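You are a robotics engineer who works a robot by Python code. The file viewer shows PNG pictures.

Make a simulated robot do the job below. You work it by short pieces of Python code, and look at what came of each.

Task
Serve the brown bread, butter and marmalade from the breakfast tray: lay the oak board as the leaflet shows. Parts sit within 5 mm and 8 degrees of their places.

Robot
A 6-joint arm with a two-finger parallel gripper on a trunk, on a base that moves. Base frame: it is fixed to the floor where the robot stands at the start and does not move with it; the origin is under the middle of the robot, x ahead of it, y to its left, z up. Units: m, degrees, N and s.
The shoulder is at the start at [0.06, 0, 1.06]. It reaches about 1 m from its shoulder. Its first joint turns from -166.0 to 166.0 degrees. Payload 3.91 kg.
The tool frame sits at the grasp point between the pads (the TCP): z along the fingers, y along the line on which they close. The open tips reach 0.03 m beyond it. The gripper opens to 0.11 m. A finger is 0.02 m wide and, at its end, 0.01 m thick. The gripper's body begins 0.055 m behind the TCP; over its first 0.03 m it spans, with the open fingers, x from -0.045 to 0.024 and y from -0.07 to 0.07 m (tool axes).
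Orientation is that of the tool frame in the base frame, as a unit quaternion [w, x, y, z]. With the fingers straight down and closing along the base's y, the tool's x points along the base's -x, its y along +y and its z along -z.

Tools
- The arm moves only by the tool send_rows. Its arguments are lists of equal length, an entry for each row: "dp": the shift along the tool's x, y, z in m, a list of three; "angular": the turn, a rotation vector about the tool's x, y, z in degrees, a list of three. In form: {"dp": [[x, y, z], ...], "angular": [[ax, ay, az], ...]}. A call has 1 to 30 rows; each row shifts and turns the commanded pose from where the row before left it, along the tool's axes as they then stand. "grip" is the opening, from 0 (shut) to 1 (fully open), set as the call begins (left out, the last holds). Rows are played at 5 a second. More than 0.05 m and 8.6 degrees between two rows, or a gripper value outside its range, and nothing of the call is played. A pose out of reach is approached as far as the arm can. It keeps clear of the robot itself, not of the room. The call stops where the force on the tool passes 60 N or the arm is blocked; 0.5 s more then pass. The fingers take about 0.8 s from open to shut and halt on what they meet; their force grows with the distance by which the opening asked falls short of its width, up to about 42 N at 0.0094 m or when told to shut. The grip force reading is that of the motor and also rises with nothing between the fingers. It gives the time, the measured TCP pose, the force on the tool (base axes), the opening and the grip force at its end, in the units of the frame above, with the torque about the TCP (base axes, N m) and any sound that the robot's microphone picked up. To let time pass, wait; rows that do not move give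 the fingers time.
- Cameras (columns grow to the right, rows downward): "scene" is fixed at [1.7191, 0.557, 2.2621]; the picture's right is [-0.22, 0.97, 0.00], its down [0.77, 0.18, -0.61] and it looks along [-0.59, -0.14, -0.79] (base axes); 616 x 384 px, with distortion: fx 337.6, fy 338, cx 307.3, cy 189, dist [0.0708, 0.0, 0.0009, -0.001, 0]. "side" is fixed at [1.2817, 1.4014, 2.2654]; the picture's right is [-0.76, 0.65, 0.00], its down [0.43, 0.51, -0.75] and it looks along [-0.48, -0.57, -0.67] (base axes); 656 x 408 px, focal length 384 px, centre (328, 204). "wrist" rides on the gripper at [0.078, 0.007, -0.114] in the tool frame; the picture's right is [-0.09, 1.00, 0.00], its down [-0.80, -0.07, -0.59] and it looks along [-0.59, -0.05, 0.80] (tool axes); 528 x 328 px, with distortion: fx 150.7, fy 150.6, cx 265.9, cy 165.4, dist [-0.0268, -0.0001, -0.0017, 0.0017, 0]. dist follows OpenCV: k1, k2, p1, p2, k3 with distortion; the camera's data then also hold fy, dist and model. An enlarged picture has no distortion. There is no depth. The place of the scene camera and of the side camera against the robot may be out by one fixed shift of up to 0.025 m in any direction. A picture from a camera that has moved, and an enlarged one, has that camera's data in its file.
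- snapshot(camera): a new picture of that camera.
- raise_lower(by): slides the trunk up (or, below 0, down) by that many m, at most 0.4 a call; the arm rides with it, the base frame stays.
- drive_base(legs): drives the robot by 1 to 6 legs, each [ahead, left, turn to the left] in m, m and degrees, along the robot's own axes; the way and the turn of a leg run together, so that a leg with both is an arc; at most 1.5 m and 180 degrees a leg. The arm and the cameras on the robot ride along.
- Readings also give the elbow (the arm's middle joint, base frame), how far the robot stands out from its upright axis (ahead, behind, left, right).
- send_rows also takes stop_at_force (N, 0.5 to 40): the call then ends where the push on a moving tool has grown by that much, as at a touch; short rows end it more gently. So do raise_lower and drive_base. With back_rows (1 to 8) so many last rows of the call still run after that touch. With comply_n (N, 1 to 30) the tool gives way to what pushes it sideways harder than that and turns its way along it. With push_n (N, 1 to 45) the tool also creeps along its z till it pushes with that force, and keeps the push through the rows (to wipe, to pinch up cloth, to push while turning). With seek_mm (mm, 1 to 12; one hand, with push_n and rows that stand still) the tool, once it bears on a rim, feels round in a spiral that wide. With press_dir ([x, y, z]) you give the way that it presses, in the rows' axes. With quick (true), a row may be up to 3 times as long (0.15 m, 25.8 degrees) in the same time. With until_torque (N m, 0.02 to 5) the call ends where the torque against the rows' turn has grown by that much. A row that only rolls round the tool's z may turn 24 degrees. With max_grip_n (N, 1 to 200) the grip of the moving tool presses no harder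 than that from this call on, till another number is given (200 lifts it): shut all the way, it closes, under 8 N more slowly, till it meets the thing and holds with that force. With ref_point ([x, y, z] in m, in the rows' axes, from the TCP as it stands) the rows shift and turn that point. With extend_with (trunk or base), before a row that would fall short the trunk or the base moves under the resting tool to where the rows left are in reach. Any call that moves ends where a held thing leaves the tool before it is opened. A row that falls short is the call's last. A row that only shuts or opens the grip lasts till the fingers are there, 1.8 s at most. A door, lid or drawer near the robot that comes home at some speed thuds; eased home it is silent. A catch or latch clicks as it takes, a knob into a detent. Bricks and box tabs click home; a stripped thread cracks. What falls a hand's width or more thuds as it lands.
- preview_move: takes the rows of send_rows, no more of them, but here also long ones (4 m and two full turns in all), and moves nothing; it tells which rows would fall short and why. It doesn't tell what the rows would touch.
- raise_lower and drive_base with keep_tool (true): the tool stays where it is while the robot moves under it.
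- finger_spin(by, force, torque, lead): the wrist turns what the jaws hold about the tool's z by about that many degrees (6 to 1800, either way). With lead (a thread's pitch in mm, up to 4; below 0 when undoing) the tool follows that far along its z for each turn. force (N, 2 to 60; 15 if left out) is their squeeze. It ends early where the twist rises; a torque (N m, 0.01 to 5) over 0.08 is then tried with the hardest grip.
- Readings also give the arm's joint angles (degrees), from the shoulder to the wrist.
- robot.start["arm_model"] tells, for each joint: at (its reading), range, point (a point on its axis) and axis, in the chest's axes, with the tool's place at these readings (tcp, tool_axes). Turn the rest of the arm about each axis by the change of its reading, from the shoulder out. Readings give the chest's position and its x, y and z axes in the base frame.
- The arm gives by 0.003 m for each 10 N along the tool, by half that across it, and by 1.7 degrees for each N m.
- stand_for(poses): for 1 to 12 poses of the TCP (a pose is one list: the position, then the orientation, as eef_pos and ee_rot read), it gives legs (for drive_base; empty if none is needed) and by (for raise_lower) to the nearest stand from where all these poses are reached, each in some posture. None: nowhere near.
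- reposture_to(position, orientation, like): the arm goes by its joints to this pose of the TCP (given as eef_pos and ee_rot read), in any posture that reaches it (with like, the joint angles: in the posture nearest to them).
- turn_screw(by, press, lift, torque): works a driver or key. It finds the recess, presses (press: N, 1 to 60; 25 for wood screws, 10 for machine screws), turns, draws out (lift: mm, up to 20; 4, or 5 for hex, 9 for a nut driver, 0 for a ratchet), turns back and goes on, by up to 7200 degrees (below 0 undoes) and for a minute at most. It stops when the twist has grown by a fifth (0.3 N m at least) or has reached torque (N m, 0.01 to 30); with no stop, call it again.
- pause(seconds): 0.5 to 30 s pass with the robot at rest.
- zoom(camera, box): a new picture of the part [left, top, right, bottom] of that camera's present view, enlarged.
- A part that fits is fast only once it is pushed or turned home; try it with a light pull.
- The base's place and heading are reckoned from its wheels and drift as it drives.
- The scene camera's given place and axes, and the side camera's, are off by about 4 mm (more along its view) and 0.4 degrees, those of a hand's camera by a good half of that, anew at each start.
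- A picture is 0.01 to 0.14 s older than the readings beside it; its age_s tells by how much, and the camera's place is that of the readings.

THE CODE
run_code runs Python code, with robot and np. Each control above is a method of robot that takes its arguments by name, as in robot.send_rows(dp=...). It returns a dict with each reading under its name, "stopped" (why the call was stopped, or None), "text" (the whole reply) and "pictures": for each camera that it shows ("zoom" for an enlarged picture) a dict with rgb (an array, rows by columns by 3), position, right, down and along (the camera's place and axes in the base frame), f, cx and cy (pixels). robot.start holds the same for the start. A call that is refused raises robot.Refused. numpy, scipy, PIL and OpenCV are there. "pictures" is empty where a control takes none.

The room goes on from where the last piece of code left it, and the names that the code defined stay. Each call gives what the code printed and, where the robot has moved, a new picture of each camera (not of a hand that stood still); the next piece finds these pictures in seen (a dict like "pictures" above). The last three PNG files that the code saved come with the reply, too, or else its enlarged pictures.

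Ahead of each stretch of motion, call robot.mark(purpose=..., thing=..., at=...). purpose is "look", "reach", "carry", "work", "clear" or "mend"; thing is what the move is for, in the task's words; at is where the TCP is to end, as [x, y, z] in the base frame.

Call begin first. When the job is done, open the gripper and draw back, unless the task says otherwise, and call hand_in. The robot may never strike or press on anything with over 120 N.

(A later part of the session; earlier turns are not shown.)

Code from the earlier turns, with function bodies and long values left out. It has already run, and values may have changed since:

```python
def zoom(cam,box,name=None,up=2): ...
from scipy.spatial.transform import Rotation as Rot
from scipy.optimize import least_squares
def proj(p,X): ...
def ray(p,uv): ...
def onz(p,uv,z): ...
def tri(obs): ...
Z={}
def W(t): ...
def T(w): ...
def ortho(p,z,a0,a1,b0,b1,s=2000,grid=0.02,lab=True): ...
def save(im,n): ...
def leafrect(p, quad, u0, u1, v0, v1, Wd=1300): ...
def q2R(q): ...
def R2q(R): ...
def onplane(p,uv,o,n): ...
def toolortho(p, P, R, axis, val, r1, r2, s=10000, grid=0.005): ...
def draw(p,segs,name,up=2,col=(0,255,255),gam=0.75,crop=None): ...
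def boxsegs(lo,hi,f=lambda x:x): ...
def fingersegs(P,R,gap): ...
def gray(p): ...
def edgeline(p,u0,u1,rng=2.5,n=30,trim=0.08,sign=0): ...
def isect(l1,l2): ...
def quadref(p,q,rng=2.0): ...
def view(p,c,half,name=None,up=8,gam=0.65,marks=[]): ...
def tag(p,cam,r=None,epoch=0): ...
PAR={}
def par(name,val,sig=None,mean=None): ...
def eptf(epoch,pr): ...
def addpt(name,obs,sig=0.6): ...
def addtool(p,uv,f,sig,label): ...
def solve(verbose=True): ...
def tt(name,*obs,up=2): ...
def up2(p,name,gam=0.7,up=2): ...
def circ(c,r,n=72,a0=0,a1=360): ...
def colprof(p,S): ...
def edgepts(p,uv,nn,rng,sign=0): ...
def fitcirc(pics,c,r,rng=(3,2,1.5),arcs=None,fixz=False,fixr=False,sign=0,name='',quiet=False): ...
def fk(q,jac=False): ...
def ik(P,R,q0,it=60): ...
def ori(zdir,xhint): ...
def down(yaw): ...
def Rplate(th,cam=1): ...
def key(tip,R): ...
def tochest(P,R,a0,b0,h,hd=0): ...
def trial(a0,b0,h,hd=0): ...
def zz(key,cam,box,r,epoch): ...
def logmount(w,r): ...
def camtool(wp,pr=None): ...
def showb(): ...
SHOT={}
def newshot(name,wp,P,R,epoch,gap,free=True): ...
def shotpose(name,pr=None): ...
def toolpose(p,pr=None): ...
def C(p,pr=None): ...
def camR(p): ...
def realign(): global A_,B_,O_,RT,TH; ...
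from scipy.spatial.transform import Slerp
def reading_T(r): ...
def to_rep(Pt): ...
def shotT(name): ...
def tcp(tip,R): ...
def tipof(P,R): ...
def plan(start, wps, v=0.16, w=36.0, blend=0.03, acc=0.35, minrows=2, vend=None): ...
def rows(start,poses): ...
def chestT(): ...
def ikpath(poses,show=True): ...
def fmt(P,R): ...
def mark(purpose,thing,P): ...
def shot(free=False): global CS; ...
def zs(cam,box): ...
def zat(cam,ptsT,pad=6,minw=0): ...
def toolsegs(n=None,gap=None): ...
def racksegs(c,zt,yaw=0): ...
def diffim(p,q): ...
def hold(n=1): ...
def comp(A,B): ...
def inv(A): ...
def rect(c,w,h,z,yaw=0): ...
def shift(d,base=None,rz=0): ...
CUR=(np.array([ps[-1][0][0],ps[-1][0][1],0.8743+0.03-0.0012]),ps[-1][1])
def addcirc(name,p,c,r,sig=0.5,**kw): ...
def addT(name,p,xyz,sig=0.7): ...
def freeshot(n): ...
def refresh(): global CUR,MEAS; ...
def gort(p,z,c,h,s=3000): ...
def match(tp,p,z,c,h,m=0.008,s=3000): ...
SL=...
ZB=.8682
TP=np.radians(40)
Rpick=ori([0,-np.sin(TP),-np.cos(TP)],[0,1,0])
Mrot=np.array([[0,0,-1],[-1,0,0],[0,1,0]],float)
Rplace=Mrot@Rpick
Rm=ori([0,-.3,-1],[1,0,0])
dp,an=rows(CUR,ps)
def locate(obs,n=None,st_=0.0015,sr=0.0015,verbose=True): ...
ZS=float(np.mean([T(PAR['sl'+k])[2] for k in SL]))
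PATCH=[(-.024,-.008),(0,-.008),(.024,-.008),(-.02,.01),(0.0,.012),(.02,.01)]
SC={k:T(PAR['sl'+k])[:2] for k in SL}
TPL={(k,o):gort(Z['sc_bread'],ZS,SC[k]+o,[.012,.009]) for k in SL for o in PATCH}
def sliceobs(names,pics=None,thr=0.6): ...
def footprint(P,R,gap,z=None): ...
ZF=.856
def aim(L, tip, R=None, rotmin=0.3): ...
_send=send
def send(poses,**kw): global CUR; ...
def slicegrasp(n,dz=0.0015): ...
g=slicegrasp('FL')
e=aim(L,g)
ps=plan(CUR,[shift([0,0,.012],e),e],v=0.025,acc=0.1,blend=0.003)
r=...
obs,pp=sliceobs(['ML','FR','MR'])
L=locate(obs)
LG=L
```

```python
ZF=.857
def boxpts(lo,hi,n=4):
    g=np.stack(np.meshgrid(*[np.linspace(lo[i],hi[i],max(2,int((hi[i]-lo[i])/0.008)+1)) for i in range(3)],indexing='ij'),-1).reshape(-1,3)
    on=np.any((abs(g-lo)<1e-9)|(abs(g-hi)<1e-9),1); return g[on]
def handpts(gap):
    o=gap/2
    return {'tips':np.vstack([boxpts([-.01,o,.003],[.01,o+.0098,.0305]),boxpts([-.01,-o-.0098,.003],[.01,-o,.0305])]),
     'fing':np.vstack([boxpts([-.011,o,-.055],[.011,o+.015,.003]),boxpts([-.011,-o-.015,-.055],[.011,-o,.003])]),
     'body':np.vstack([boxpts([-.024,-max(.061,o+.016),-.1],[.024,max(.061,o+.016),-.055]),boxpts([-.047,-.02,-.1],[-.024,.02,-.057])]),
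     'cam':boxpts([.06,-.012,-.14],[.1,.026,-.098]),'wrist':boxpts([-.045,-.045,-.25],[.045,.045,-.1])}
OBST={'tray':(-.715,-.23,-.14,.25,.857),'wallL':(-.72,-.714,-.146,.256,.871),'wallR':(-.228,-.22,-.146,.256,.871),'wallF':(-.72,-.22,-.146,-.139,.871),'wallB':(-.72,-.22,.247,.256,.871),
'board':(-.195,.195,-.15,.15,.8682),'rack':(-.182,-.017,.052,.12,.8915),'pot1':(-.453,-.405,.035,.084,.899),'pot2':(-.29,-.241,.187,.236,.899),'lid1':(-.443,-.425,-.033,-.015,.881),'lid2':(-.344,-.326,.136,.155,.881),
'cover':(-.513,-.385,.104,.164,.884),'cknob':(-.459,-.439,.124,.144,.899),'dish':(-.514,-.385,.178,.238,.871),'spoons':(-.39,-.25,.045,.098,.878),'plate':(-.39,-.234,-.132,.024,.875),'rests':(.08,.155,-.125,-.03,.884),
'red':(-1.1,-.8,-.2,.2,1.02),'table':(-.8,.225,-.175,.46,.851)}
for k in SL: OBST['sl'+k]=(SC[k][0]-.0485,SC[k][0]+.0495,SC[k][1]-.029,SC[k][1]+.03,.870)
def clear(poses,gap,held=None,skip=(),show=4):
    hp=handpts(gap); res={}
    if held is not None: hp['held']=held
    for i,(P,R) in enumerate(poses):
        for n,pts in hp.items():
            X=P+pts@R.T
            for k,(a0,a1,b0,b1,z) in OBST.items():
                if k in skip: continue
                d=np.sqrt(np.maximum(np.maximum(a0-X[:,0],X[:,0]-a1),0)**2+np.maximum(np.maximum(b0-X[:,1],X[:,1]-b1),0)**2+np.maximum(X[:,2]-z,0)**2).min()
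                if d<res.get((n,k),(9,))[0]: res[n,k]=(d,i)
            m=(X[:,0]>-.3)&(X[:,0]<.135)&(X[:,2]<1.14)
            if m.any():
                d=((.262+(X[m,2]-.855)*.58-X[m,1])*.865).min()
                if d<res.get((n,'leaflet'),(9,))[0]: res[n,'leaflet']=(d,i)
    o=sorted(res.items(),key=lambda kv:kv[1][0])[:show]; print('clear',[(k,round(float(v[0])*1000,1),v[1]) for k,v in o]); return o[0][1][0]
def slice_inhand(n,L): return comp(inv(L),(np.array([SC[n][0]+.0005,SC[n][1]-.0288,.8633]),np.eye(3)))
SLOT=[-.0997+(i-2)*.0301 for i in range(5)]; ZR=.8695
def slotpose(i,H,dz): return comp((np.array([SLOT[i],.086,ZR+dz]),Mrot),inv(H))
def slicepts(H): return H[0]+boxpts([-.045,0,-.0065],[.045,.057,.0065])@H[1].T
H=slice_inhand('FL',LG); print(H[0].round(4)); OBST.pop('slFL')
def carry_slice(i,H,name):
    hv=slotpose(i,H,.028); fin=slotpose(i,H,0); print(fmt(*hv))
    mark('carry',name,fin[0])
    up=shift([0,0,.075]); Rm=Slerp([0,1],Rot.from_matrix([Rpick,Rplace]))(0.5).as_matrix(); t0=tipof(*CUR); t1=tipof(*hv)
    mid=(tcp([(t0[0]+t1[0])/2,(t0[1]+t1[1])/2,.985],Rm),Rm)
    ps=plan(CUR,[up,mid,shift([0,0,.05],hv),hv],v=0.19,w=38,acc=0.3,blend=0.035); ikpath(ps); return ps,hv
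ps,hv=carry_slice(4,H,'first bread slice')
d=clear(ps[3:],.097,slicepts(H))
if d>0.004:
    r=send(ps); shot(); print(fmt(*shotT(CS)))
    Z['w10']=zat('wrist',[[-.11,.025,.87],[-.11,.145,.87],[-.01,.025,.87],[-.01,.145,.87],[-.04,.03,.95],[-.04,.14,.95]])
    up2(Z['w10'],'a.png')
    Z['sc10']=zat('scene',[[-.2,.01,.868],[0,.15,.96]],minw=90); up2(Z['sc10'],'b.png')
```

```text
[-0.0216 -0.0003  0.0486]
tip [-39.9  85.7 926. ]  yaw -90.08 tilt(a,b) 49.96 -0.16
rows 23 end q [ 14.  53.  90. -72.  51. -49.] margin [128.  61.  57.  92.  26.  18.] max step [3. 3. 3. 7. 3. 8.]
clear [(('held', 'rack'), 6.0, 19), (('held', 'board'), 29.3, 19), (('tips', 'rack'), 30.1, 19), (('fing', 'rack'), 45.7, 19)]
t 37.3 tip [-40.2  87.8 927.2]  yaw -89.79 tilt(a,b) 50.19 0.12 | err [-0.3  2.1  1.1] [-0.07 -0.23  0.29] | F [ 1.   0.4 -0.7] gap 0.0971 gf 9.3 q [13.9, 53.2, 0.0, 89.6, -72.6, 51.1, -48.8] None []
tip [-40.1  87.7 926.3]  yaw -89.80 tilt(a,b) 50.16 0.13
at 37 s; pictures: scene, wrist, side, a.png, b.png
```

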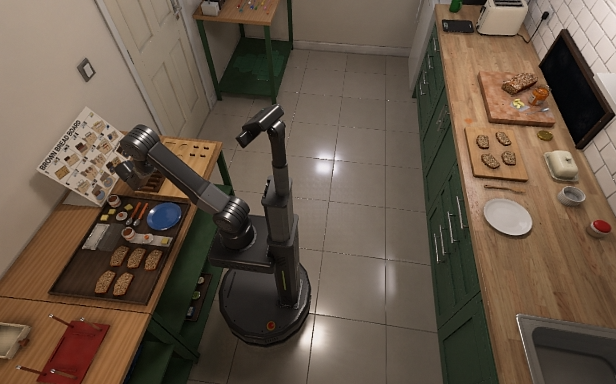

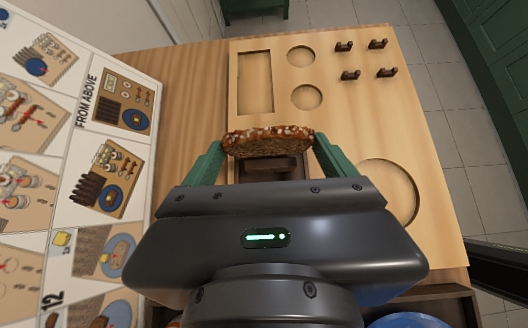

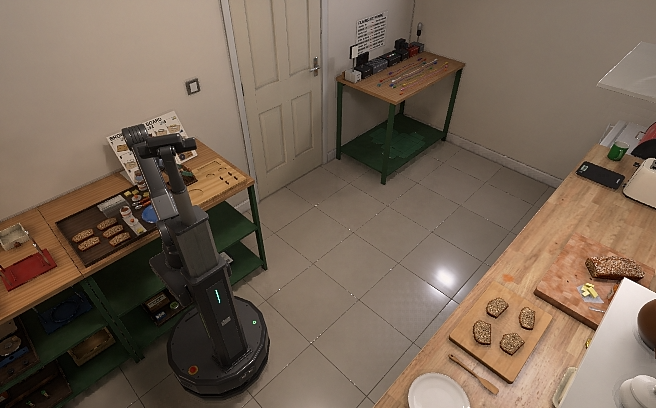

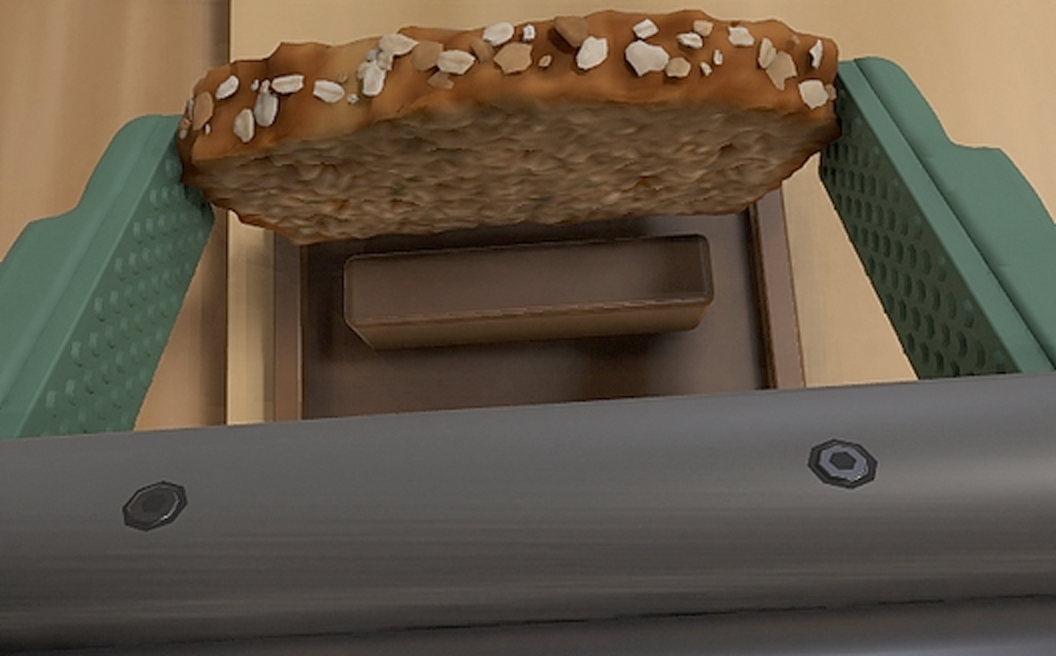

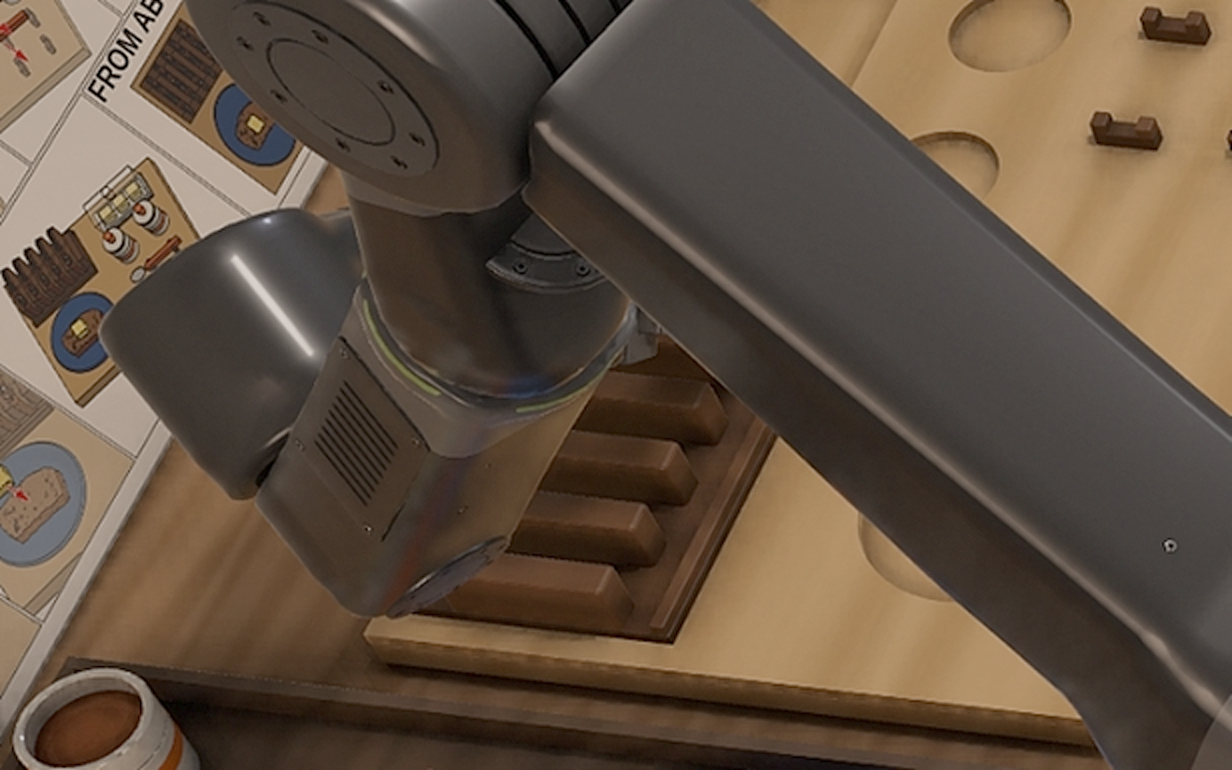

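```python
def boardobs(items=('cA','cB','d')):
    obs=[]
    for k in items:
        if k in('cA','cB','cP'):
            c=T(PAR[k]); rr=.0495 if k=='cP' else .0251
            p=zat('wrist',[[c[0]+x*rr,c[1]+y*rr,ZB] for x in(-1.3,1.3) for y in(-1.3,1.3)],pad=4); cp=C(p); px=p['f']/np.linalg.norm(W(c)-cp['position'])
            x=fitcirc([p],c,rr,rng=(.0035*px,.0015*px,.0007*px),fixz=True,name=k)
            if abs(x[3]-rr)<0.0012:
                for d in ([1,0],[-1,0],[0,1],[0,-1]):
                    obs.append((p,proj(cp,W([x[0]+d[0]*x[3],x[1]+d[1]*x[3],c[2]])),W([c[0]+d[0]*rr,c[1]+d[1]*rr,c[2]]),max(.5,.0003*px)))
        else:
            ks=[k+s for s in('BL','FL','FR','BR')]; X=np.array([PAR[q] for q in ks]); p=zat('wrist',T(X),pad=6); cp=C(p); px=p['f']/np.linalg.norm(X.mean(0)-cp['position'])
            q,e=quadref(p,proj(cp,X),.003*px); q,e=quadref(p,q,.001*px); print(k,((T(onz(cp,q,ZB))-T(X))[:,:2]*1000).round(1).tolist(),[float(v) for v in e])
            for u,x in zip(q,X): obs.append((p,u,x,max(.5,.0003*px)))
    return obs
L=locate(boardobs()); print('cmd',fmt(*CUR))
def sliceoutline(Hs,w=0.0062):
    o=np.array([[-.0405,0],[.0402,0],[.0445,.012],[.0488,.0355],[.043,.046],[.03,.054],[0,.059],[-.015,.055],[-.044,.045],[-.0488,.0367],[-.046,.016],[-.0405,0]])
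    return [W(Hs[0]+np.c_[o,np.full(len(o),z)]@Hs[1].T) for z in(w,-w)]
Hs=comp(L,H); print('slice origin',(Hs[0]*1000).round(1),Rot.from_matrix(Hs[1]@Mrot.T).as_rotvec(degrees=True).round(2))
draw(C(Z['w10']),sliceoutline(Hs)+racksegs([-.0997,.086],.8915),'a.png')
draw(C(Z['w9']),sliceoutline(comp(LG,H)),'b.png')
save(ortho(C(Z['w10']),0.8915,-0.09,-0.01,0.02,0.15,s=7000,grid=0.01),'c.png')
```

```text
cA [ 59.   22.5 868.2  25.1] med 0.03 [90]
cB [143.2  22.3 868.3  25.2] med 0.05 [90]
d [[1.0, 0.4], [1.1, 0.3], [1.5, 0.2], [1.5, 0.3]] [0.09, 0.09, 0.09, 0.1]
located tip [-40.9  87.3 926. ]  yaw -89.78 tilt(a,b) 50.10 0.17 moved [-0.7 -0.4 -0.3] rms 0.27 sd [0.3 0.2 0.5 1.3 1.5 1. ] 12
cmd tip [-39.9  85.7 926. ]  yaw -90.08 tilt(a,b) 49.96 -0.16
slice origin [-40.4  87.6 897.5] [-0.04 -0.13  0.31]
at 37 s; pictures: a.png, b.png, c.png
```

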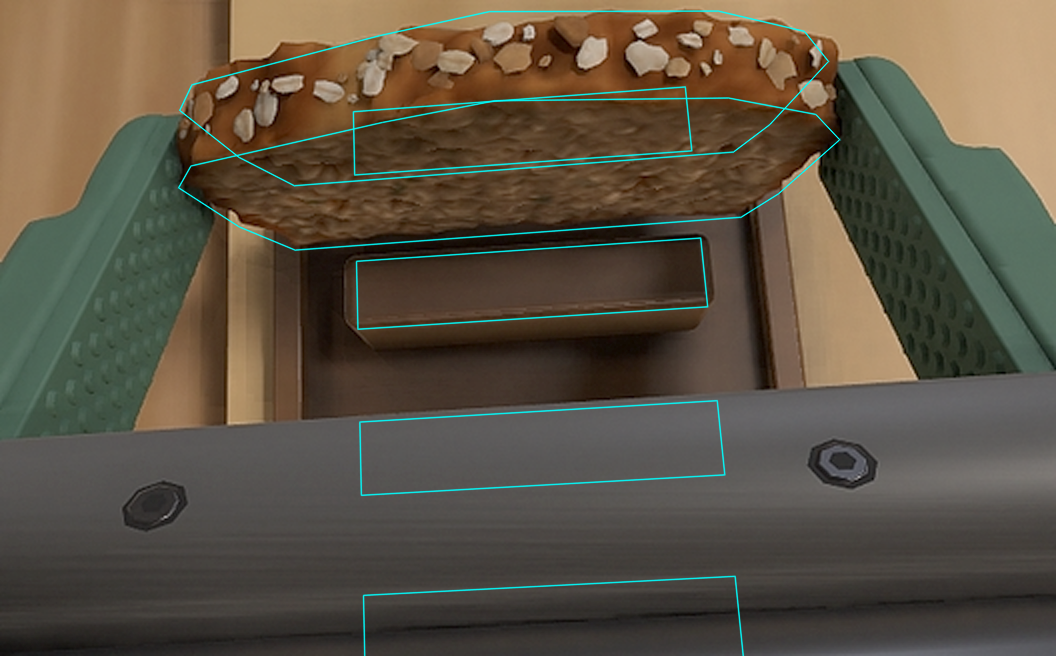

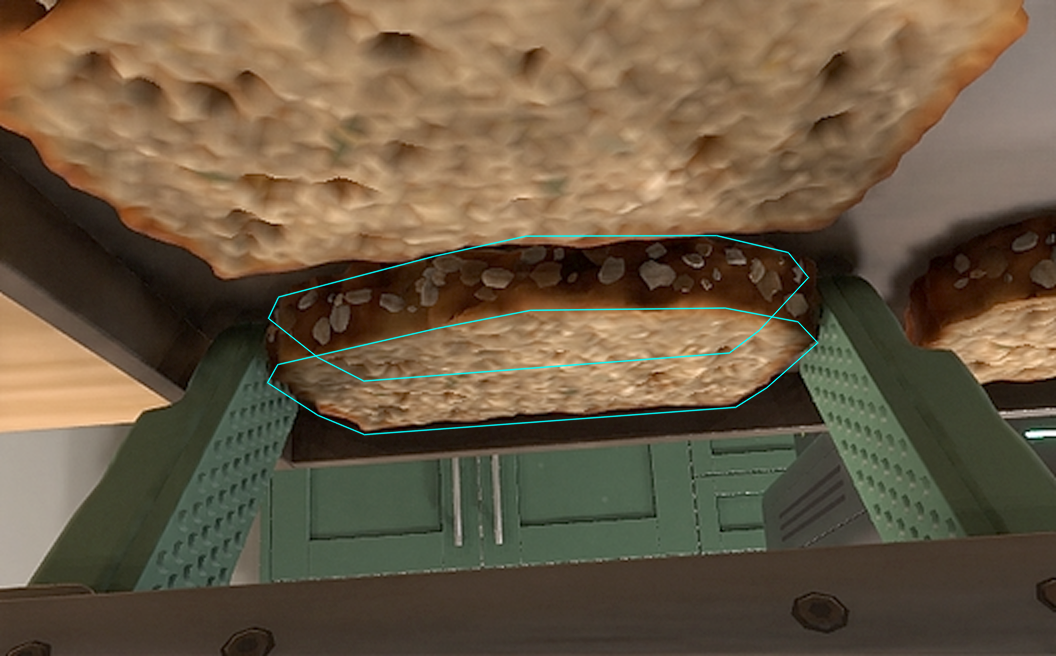

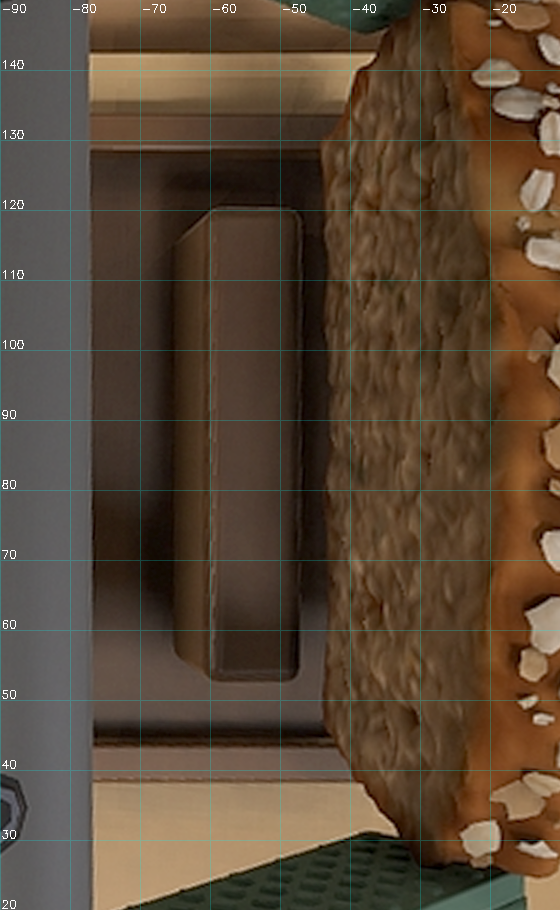

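```python
SLOT=[-.0992+(i-2)*.03005 for i in range(5)]
def slotpose(i,H,dz): return comp((np.array([SLOT[i],.0865,ZR+dz]),Mrot),inv(H))
def lower_slice(i,H,L):
    t=slotpose(i,H,0); e=aim(L,tipof(*t),t[1])
    ps=plan(CUR,[shift([0,0,.024],e),shift([0,0,-.003],e)],v=0.025,acc=0.1,blend=0.002)
    r=send(ps,stop_at_force=2.5); shot(); L2=locate(boardobs()); Hs=comp(L2,H)
    print('slice origin',(Hs[0]*1000).round(1),Rot.from_matrix(Hs[1]@Mrot.T).as_rotvec(degrees=True).round(2))
    p=zat('wrist',[[SLOT[i]-.04,.025,.87],[SLOT[i]-.04,.145,.87],[SLOT[i]+.02,.025,.87],[SLOT[i]+.02,.145,.87],[SLOT[i],.03,.93],[SLOT[i],.14,.93]])
    draw(C(p),sliceoutline(Hs),'a.png'); return L2,p
L2,Z['w11']=lower_slice(4,H,L)
```

```text
t 39.6 tip [-40.1  86.4 899.8]  yaw -90.31 tilt(a,b) 50.04 -0.50 | err [-1.6  1.8  4.8] [-0.11 -0.21  0.08] | F [-0.1  1.   0.6] gap 0.0971 gf 9.3 q [14.2, 56.2, 0.0, 89.5, -74.8, 50.3, -45.1] stopped in row 8: the force on the tool changed by as much as was asked; the commanded pose now lies on the row's line, as far along as the tool got ["stopped in row 8: the force on the tool changed by as much as was asked; the commanded pose now lies on the row's line, as far along as the tool got"]
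cA [ 59.8  21.8 868.2  25.2] med 0.04 [90]
cB [144.   21.8 868.3  25.3] med 0.05 [90]
d [[1.5, 0.2], [1.7, -0.1], [2.4, -0.2], [2.2, 0.0]] [0.06, 0.05, 0.06, 0.07]
located tip [-40.5  86.7 898.4]  yaw -90.27 tilt(a,b) 50.07 -0.42 moved [-1.1  0.1 -0.8] rms 0.19 sd [0.2 0.2 0.4 1.2 1.2 0.9] 12
slice origin [-40.   87.  869.9] [-0.03 -0.11 -0.19]
at 40 s; pictures: scene, wrist, side, a.png
```

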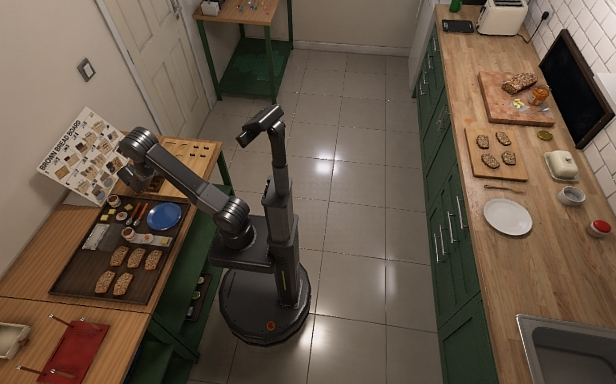

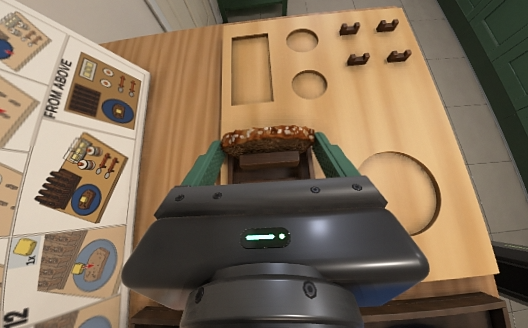

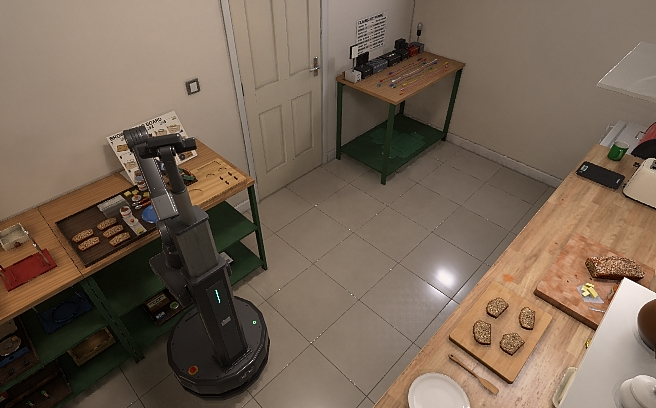

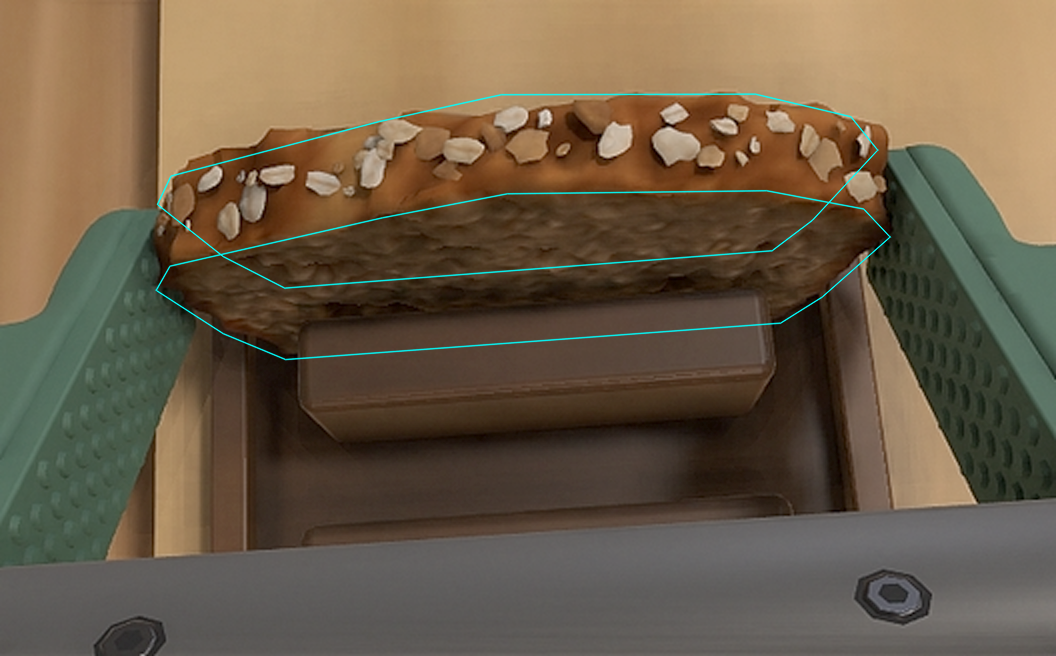

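```python
def slicegrasp(n,dz=0.0017):
    c=SC[n]; return np.array([c[0]+.0007,c[1]+.0072-.0094*np.cos(TP),ZF+dz+.0094*np.sin(TP)])
BIAS_T=np.array([-.001,-.002,0.0])  # command minus located, at the tray's left end
def to_slice(n,name,prev):
    g=slicegrasp(n); back=shift(-0.04*CUR[1][:,2])
    Rm=Slerp([0,1],Rot.from_matrix([Rpick,Rplace]))(0.5).as_matrix(); t0=tipof(*back); t1=g+BIAS_T
    mid=(tcp([(t0[0]+t1[0])/2,(t0[1]+t1[1])/2,.965],Rm),Rm)
    mark('clear',prev,back[0])
    r=send(hold()+plan(CUR,[back],v=0.12,acc=0.3),grip=0.103/0.11)
    ps=plan(CUR,[mid,(tcp(t1+[0,0,.06],Rpick),Rpick),(tcp(t1+[0,0,.02],Rpick),Rpick)],v=0.22,w=40,acc=0.4,blend=0.035); ikpath(ps)
    d=clear(ps,.103)
    if d>0.003:
        mark('reach',name,tcp(g,Rpick)); r=send(ps)
def look_slice(n,others):
    shot(); obs,pp=sliceobs([n]+others); L=locate(obs); print('cmd',fmt(*CUR))
    c=SC[n]; p=zat('wrist',[[c[0]+x,c[1]+y,.857] for x in(-.07,.07) for y in(-.033,.04)]+[[c[0]-.07,c[1],.905]])
    draw(C(p),footprint(tcp(slicegrasp(n),Rpick),Rpick,.103)+sliceoutline((np.array([c[0]+.0005,c[1]-.0288,.8633]),np.eye(3))),'a.png')
    return L
OBST['in4']=(SLOT[4]-.007,SLOT[4]+.007,.037,.136,.929)
to_slice('ML','second bread slice','first bread slice'); L=look_slice('ML',['BL','MR','BR'])
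p=zat('scene',[[-.2,.01,.868],[0,.15,.93]],minw=80); up2(p,'b.png')
```

```text
t 41.2 tip [-70.3  87.4 923.7]  yaw -90.31 tilt(a,b) 50.04 -0.50 | err [-1.3  2.6 -1.3] [-0.11 -0.21  0.08] | F [ 0.3 -0.2 -0. ] gap 0.1034 gf 0.2 q [10.6, 52.8, 0.0, 91.0, -70.8, 52.9, -46.7] None []
rows 19 end q [ -32.   61.   60.   20.   94. -153.] margin [132.  57.  58.  93.  19.  19.] max step [ 3.  3.  5.  8.  4. 10.]
clear [(('tips', 'wallL'), 7.4, 18), (('tips', 'slML'), 8.1, 18), (('tips', 'slMR'), 11.3, 18), (('tips', 'tray'), 20.9, 18)]
t 46.0 tip [-651.   -18.1  882.6]  yaw -0.12 tilt(a,b) 0.05 -39.99 | err [-1.   0.6 -2.1] [ 0.01 -0.15 -0.12] | F [-0.1  0.3  1. ] gap 0.1034 gf 0.0 q [-32.2, 61.2, 0.0, 59.7, 19.6, 94.2, -153.0] None []
ML [-0.5 -3.6] 0.75 | ML [-0.3 -4.4] 0.85 | ML [ 0.1 -3.5] 0.73 | ML [-0.2 -3.6] 0.63 | ML [-0.2 -3.9] 0.81 | ML [ 0.  -4.4] 0.8 | BL [-0.3 -2.6] 0.81 | BL [-0.1 -3.2] 0.88 | BL [ 0.3 -2.6] 0.82 | BL [-0.3 -2.5] 0.77 | BL [-0.1 -2.7] 0.86 | BL [ 0.2 -3.1] 0.88 | MR [ 0.8 -3.4] 0.76 | MR [ 1.3 -4. ] 0.8 | MR [ 1.3 -3.3] 0.7 | MR [ 1.3 -3.3] 0.61 | MR [ 1.4 -3.7] 0.81 | MR [ 1.7 -4.1] 0.8 | BR [ 1.2 -2.6] 0.83 | BR [ 1.7 -3. ] 0.86 | BR [ 1.7 -2.6] 0.77 | BR [ 1.4 -2.5] 0.75 | BR [ 1.7 -2.7] 0.88 | 
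located tip [-650.5  -17.1  881.5]  yaw -0.06 tilt(a,b) 0.23 -39.98 moved [ 0.1  1.5 -1.1] rms 0.77 sd [0.1 0.1 0.1 1.2 1.1 1. ] 23
cmd tip [-650.   -18.7  884.7]  yaw 0.00 tilt(a,b) 0.00 -40.00
at 46 s; pictures: scene, wrist, side, a.png, b.png
```

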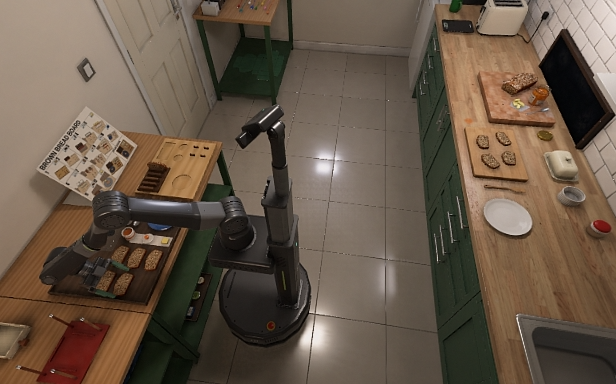

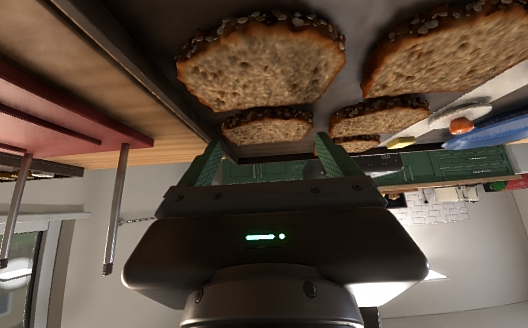

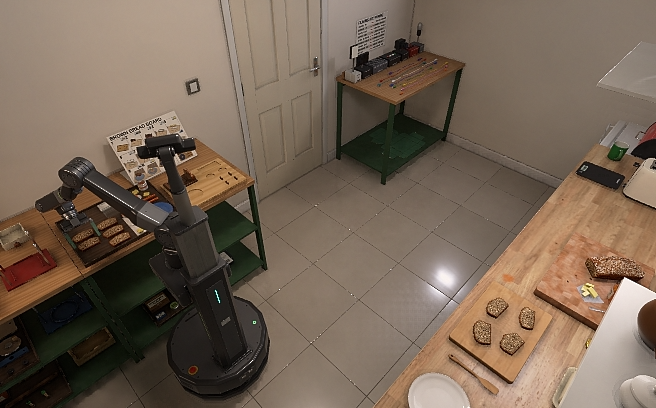

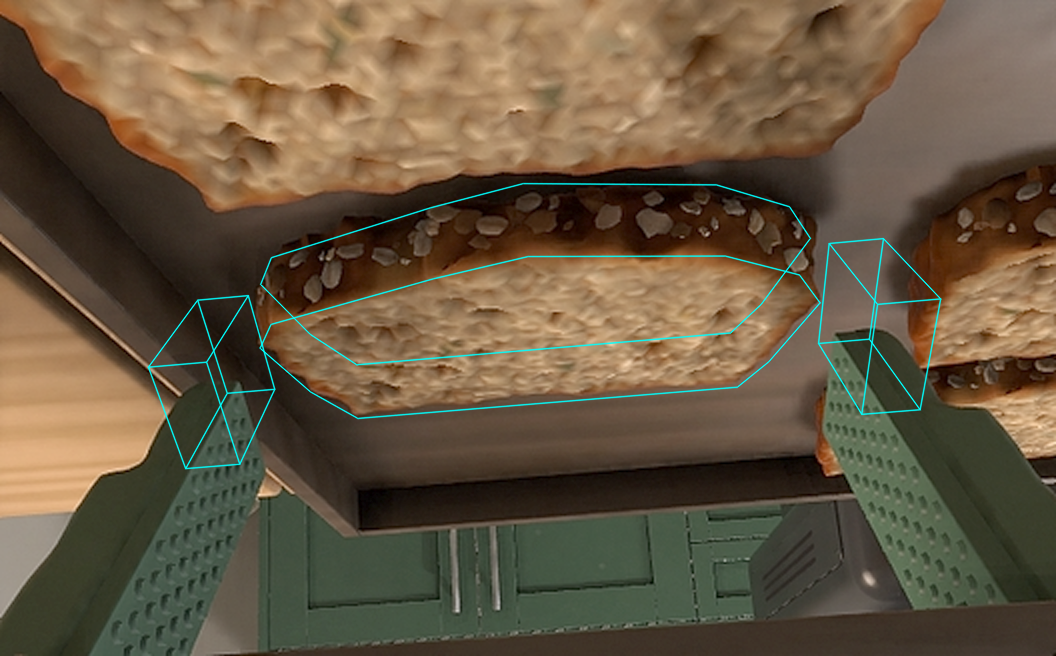

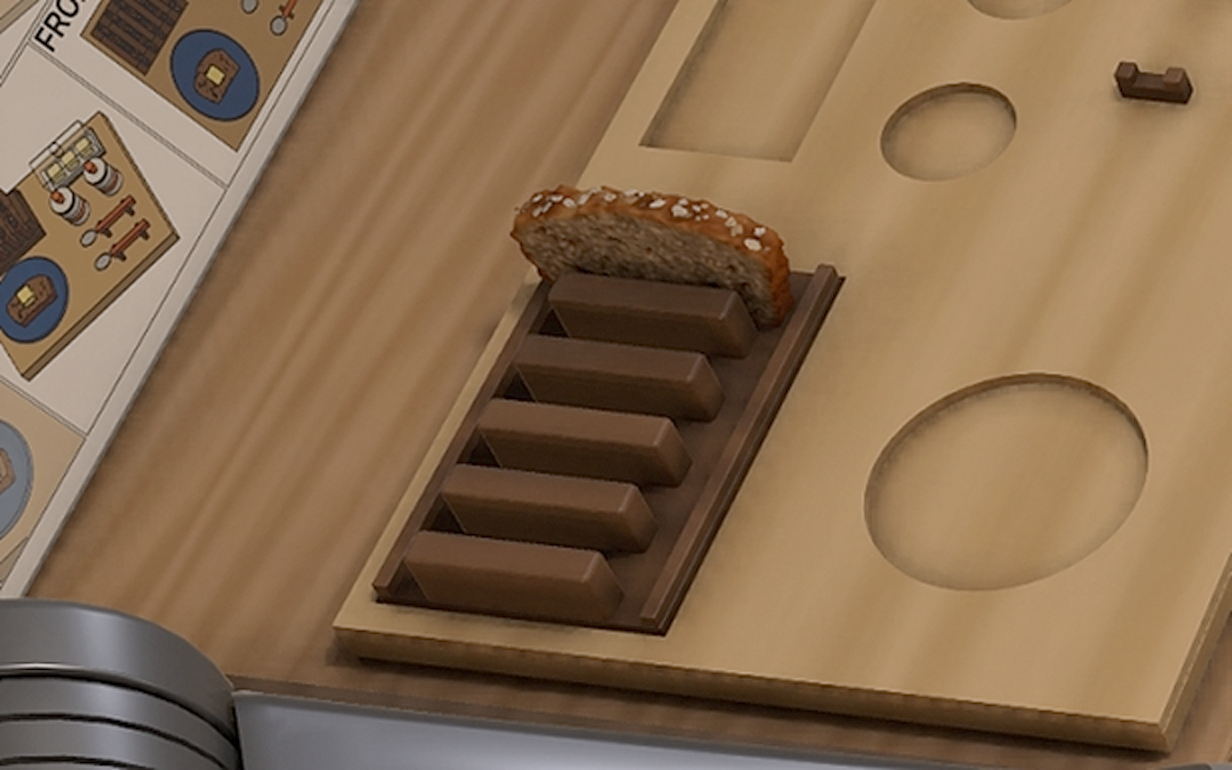

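```python
def sync(L):
    global CUR
    CUR=(tcp(tipof(*L),CUR[1]),CUR[1])
def grab_slice(n,others,L):
    sync(L); g=slicegrasp(n); e=aim(L,g)
    r=send(plan(CUR,[shift([0,0,.012],e),e],v=0.025,acc=0.1,blend=0.003),stop_at_force=4)
    if r['stopped']: return None
    r=send(hold(),grip=0,max_grip_n=10)
    if not 0.095<r['finger_gap']<0.099: return None
    shot(); obs,pp=sliceobs(others); LG=locate(obs); sync(LG); OBST.pop('sl'+n); return slice_inhand(n,LG)
def look_slot(i,H,items=('cA','cB','d')):
    shot(); L=locate(boardobs(items)); print('cmd',fmt(*CUR)); sync(L)
    Hs=comp(L,H); print('slice origin',(Hs[0]*1000).round(1),'slot',SLOT[i],Rot.from_matrix(Hs[1]@Mrot.T).as_rotvec(degrees=True).round(2))
    p=zat('wrist',[[SLOT[i]-.04,.025,.87],[SLOT[i]-.04,.145,.87],[SLOT[i]+.04,.025,.93],[SLOT[i]+.04,.145,.93],[SLOT[i],.03,.95],[SLOT[i],.14,.95]])
    draw(C(p),sliceoutline(Hs)+racksegs([-.0992,.0865],.8915),'a.png'); return L
q=draw(C(p),sliceoutline((np.array([-.04,.087,.8699]),Mrot)),'b.png')
H=grab_slice('ML',['BL','MR','BR'],L); print(H[0].round(4))
ps,hv=carry_slice(3,H,'second bread slice')
if clear(ps[3:],.097,slicepts(H))>0.004:
    r=send(ps); L=look_slot(3,H)
```

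```text
t 47.4 tip [-647.8  -18.   866.2]  yaw 0.03 tilt(a,b) 0.38 -39.90 | err [ 1.2 -1.2  1.4] [ 0.1  -0.36  0.03] | F [ 0.6  0.4 -0.1] gap 0.1034 gf 0.1 q [-31.9, 62.6, 0.0, 59.9, 19.4, 92.9, -153.8] None []
t 48.5 tip [-647.2  -18.4  866.8]  yaw -0.03 tilt(a,b) -0.10 -40.12 | err [ 1.9 -1.6  2.1] [-0.12  0.07 -0.03] | F [ 0.4 -0.3  0.5] gap 0.097 gf 10.8 q [-31.8, 62.7, 0.0, 59.9, 19.7, 93.0, -154.1] None ['mean force: [-0.02, 0.13, -0.03]']
BL [-1.2 -2.9] 0.78 | BL [-1.  -3.6] 0.86 | BL [-0.6 -2.9] 0.77 | BL [-1.2 -2.8] 0.71 | BL [-1.1 -3. ] 0.85 | BL [-0.7 -3.4] 0.85 | MR [ 0.1 -3.9] 0.68 | MR [ 0.8 -4.6] 0.76 | MR [ 0.9 -3.9] 0.63 | MR [ 0.8 -4.2] 0.77 | MR [ 1.3 -4.7] 0.75 | BR [ 0.5 -2.8] 0.81 | BR [ 1.2 -3.4] 0.82 | BR [ 1.2 -3. ] 0.73 | BR [ 0.7 -2.8] 0.7 | BR [ 1.1 -3. ] 0.84 | 
located tip [-646.8  -16.6  866.2]  yaw -0.02 tilt(a,b) -0.03 -40.18 moved [ 0.9  1.6 -1. ] rms 0.79 sd [0.1 0.1 0.2 1.3 1.1 1.1] 16
[-0.0202 -0.0025  0.0509]
tip [-72.1  84.  926.4]  yaw -89.98 tilt(a,b) 49.82 0.04
rows 23 end q [ 11.  52.  92. -71.  52. -47.] margin [132.  55.  58.  93.  18.  18.] max step [3. 3. 4. 7. 4. 9.]
clear [(('held', 'rack'), 6.0, 19), (('held', 'in4'), 16.5, 18), (('tips', 'in4'), 19.7, 19), (('held', 'board'), 29.3, 19)]
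t 54.1 tip [-73.4  85.1 928.4]  yaw -89.54 tilt(a,b) 49.57 0.47 | err [-1.3  1.1  2. ] [-0.09  0.24  0.45] | F [ 0.1  0.5 -0.3] gap 0.097 gf 11.0 q [10.4, 51.8, 0.0, 91.8, -70.6, 52.3, -47.3] None []
cA [ 59.2  22.3 868.2  25.1] med 0.03 [90]
cB [143.   22.2 868.3  25.1] med 0.05 [90]
d [[1.0, 0.1], [1.1, 0.0], [1.3, -0.1], [1.2, 0.0]] [0.08, 0.1, 0.05, 0.0]
located tip [-74.4  84.6 928.7]  yaw -89.55 tilt(a,b) 49.53 0.47 moved [-1.1 -0.1  0. ] rms 0.21 sd [0.3 0.3 0.4 1.2 1.2 0.9] 12
cmd tip [-72.1  84.  926.4]  yaw -89.98 tilt(a,b) 49.82 0.04
slice origin [-71.6  87.  899.7] slot -0.06914999999999999 [-0.08  0.28  0.43]
at 54 s; pictures: scene, wrist, side, b.png, a.png
```

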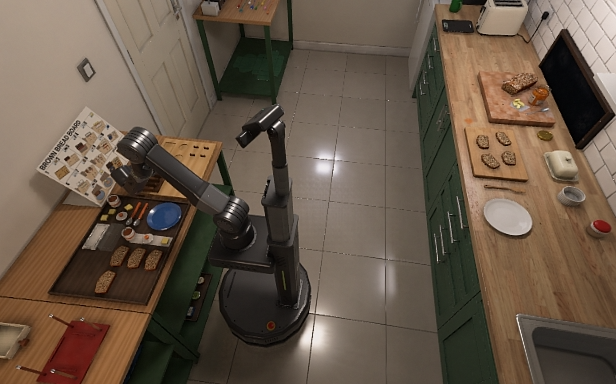

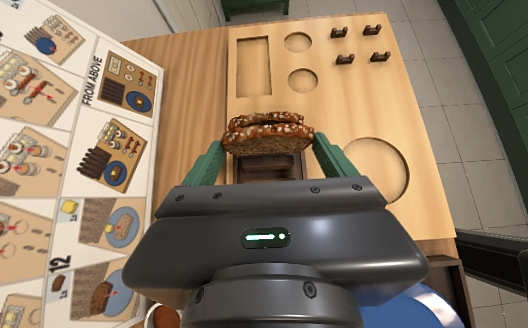

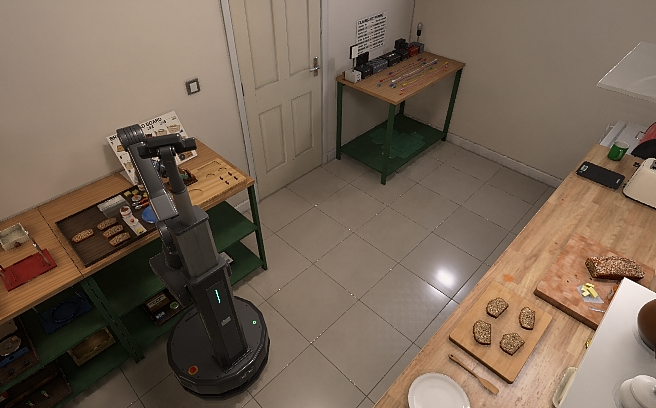

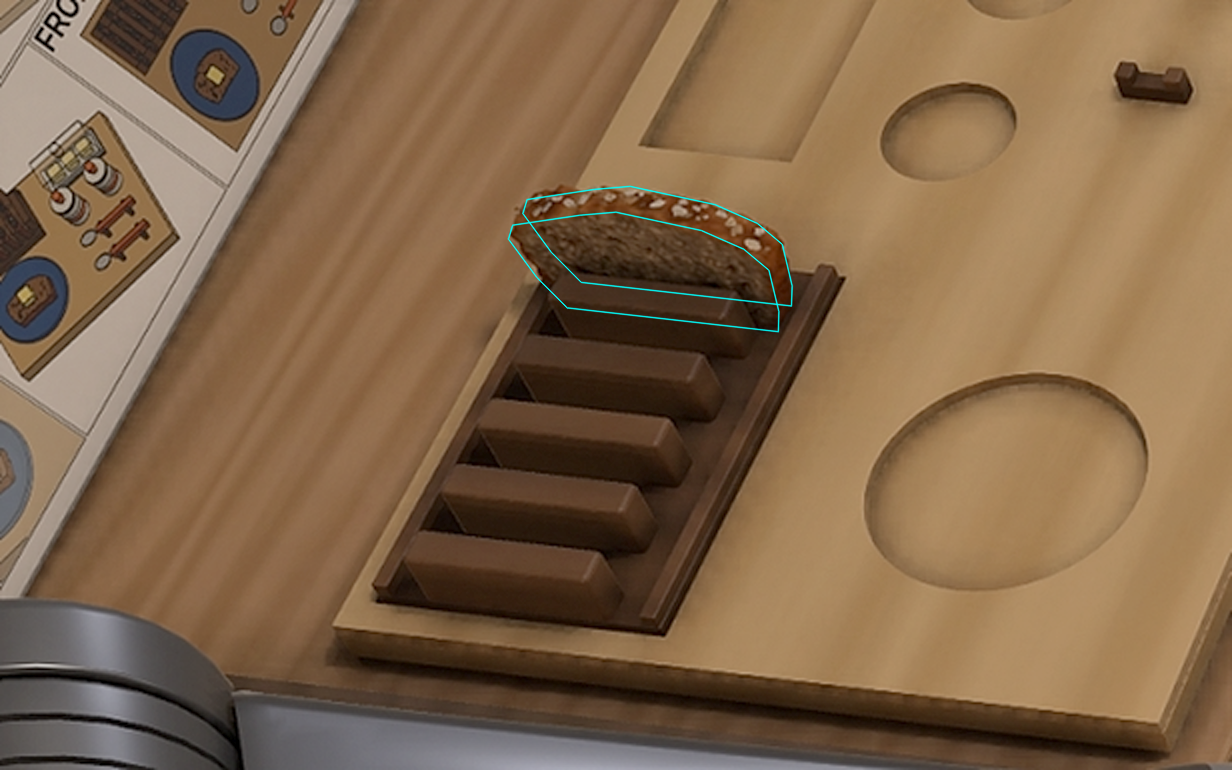

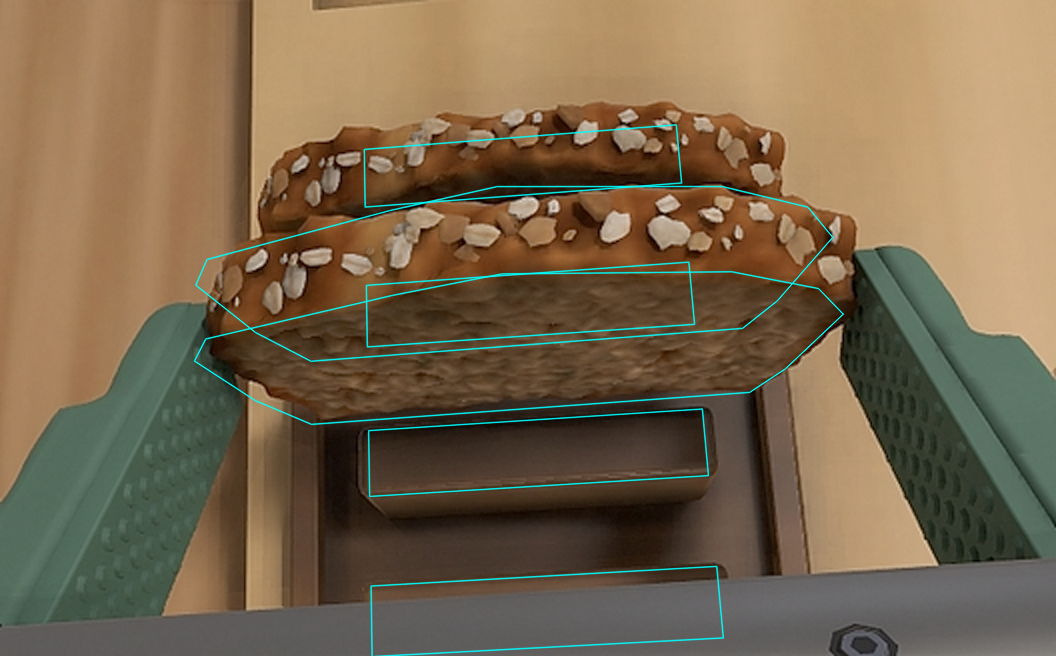

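```python
H[0][1]=-0.0003
def slice_inhand(n,L):
    H=comp(inv(L),(np.array([SC[n][0]+.0005,SC[n][1]-.0288,.8633]),np.eye(3))); H[0][1]=-0.0003; return H
def lower_slice(i,H,L,items=('cA','cB','d')):
    t=slotpose(i,H,0); e=aim(L,tipof(*t),t[1],rotmin=0.6)
    ps=plan(CUR,[shift([0,0,.025],e),shift([0,0,-.003],e)],v=0.025,acc=0.1,blend=0.002)
    r=send(ps,stop_at_force=2.5); shot(); L2=locate(boardobs(items)); sync(L2); Hs=comp(L2,H)
    print('slice origin',(Hs[0]*1000).round(1),Rot.from_matrix(Hs[1]@Mrot.T).as_rotvec(degrees=True).round(2))
    p=zat('wrist',[[SLOT[i]-.04,.025,.87],[SLOT[i]-.04,.145,.87],[SLOT[i]+.04,.025,.93],[SLOT[i]+.04,.145,.93],[SLOT[i],.03,.93],[SLOT[i],.14,.93]])
    draw(C(p),sliceoutline(Hs),'c.png'); return Hs
Hs=lower_slice(3,H,L)
if Hs[0][2]<.8715:
    OBST['in3']=(SLOT[3]-.007,SLOT[3]+.007,.037,.136,.929)
    BIAS_T=np.array([0,-.001,0.0])
    to_slice('BL','third bread slice','second bread slice'); L=look_slice('BL',['MR','BR'])
    p=zat('scene',[[-.2,.01,.868],[0,.15,.93]],minw=80); draw(C(p),sliceoutline(Hs),'b.png')
```

```text
t 56.4 tip [-70.7  86.2 898.9]  yaw -89.94 tilt(a,b) 49.83 -0.09 | err [1.4 0.  3.5] [-0.17 -0.01  0.04] | F [-0.8  0.7 -0.5] gap 0.097 gf 10.1 q [10.9, 55.3, 0.0, 91.6, -73.3, 51.5, -43.4] stopped in row 9: the force on the tool changed by as much as was asked; the commanded pose now lies on the row's line, as far along as the tool got ["stopped in row 9: the force on the tool changed by as much as was asked; the commanded pose now lies on the row's line, as far along as the tool got"]
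cA [ 59.2  22.6 868.2  25.1] med 0.04 [90]
cB [143.1  22.4 868.3  25.1] med 0.08 [90]
d [[1.4, 0.4], [1.4, 0.4], [1.4, 0.1], [1.4, 0.1]] [0.09, 0.11, 0.08, 0.02]
located tip [-72.2  85.2 898.9]  yaw -89.95 tilt(a,b) 49.85 -0.10 moved [-1.3 -0.5  0. ] rms 0.23 sd [0.3 0.2 0.4 1.1 1.1 1. ] 12
slice origin [-69.2  85.5 870. ] [-0.18 -0.03  0.04]
t 58.1 tip [-102.2   85.6  925.7]  yaw -89.84 tilt(a,b) 49.82 -0.01 | err [0.5 0.4 1. ] [-0.22 -0.01  0.14] | F [ 0.1 -1.3 -0.1] gap 0.1032 gf 0.0 q [7.0, 51.9, 0.0, 92.6, -68.9, 54.3, -45.3] None []
rows 19 end q [ -29.   69.   42.   18.  105. -153.] margin [135.  49.  40.  95.   9.  19.] max step [ 3.  4.  6.  8.  5. 10.]
clear [(('tips', 'wallL'), 7.9, 18), (('tips', 'slBL'), 8.3, 18), (('tips', 'slBR'), 10.6, 18), (('tips', 'tray'), 20.9, 18)]
t 63.0 tip [-647.1   57.2  885.3]  yaw -0.18 tilt(a,b) -0.17 -40.13 | err [ 1.8 -0.6  0.6] [-0.13  0.01 -0.18] | F [ 0.2  0.5 -0.5] gap 0.1032 gf 0.1 q [-28.6, 68.7, 0.0, 42.7, 18.3, 104.3, -153.1] None []
BL [-0.2 -3. ] 0.75 | BL [-0.  -3.8] 0.83 | BL [ 0.3 -3. ] 0.74 | BL [ 0.  -3.1] 0.62 | BL [ 0.  -3.4] 0.81 | BL [ 0.2 -3.9] 0.82 | MR [ 1.2 -3.3] 0.61 | MR [ 1.5 -4.3] 0.76 | BR [ 1.1 -2.9] 0.76 | BR [ 1.5 -3.7] 0.8 | BR [ 1.6 -3. ] 0.7 | BR [ 1.4 -3. ] 0.62 | BR [ 1.6 -3.4] 0.82 | BR [ 1.9 -3.8] 0.82 | 
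located tip [-646.7   58.9  883.8]  yaw -0.14 tilt(a,b) -0.10 -40.05 moved [-0.2  1.5 -0.9] rms 0.69 sd [0.1 0.3 0.2 1.5 1.1 1.2] 14
cmd tip [-648.9   57.7  884.7]  yaw 0.00 tilt(a,b) 0.00 -40.00
at 63 s; pictures: scene, wrist, side, c.png, a.png, b.png
```

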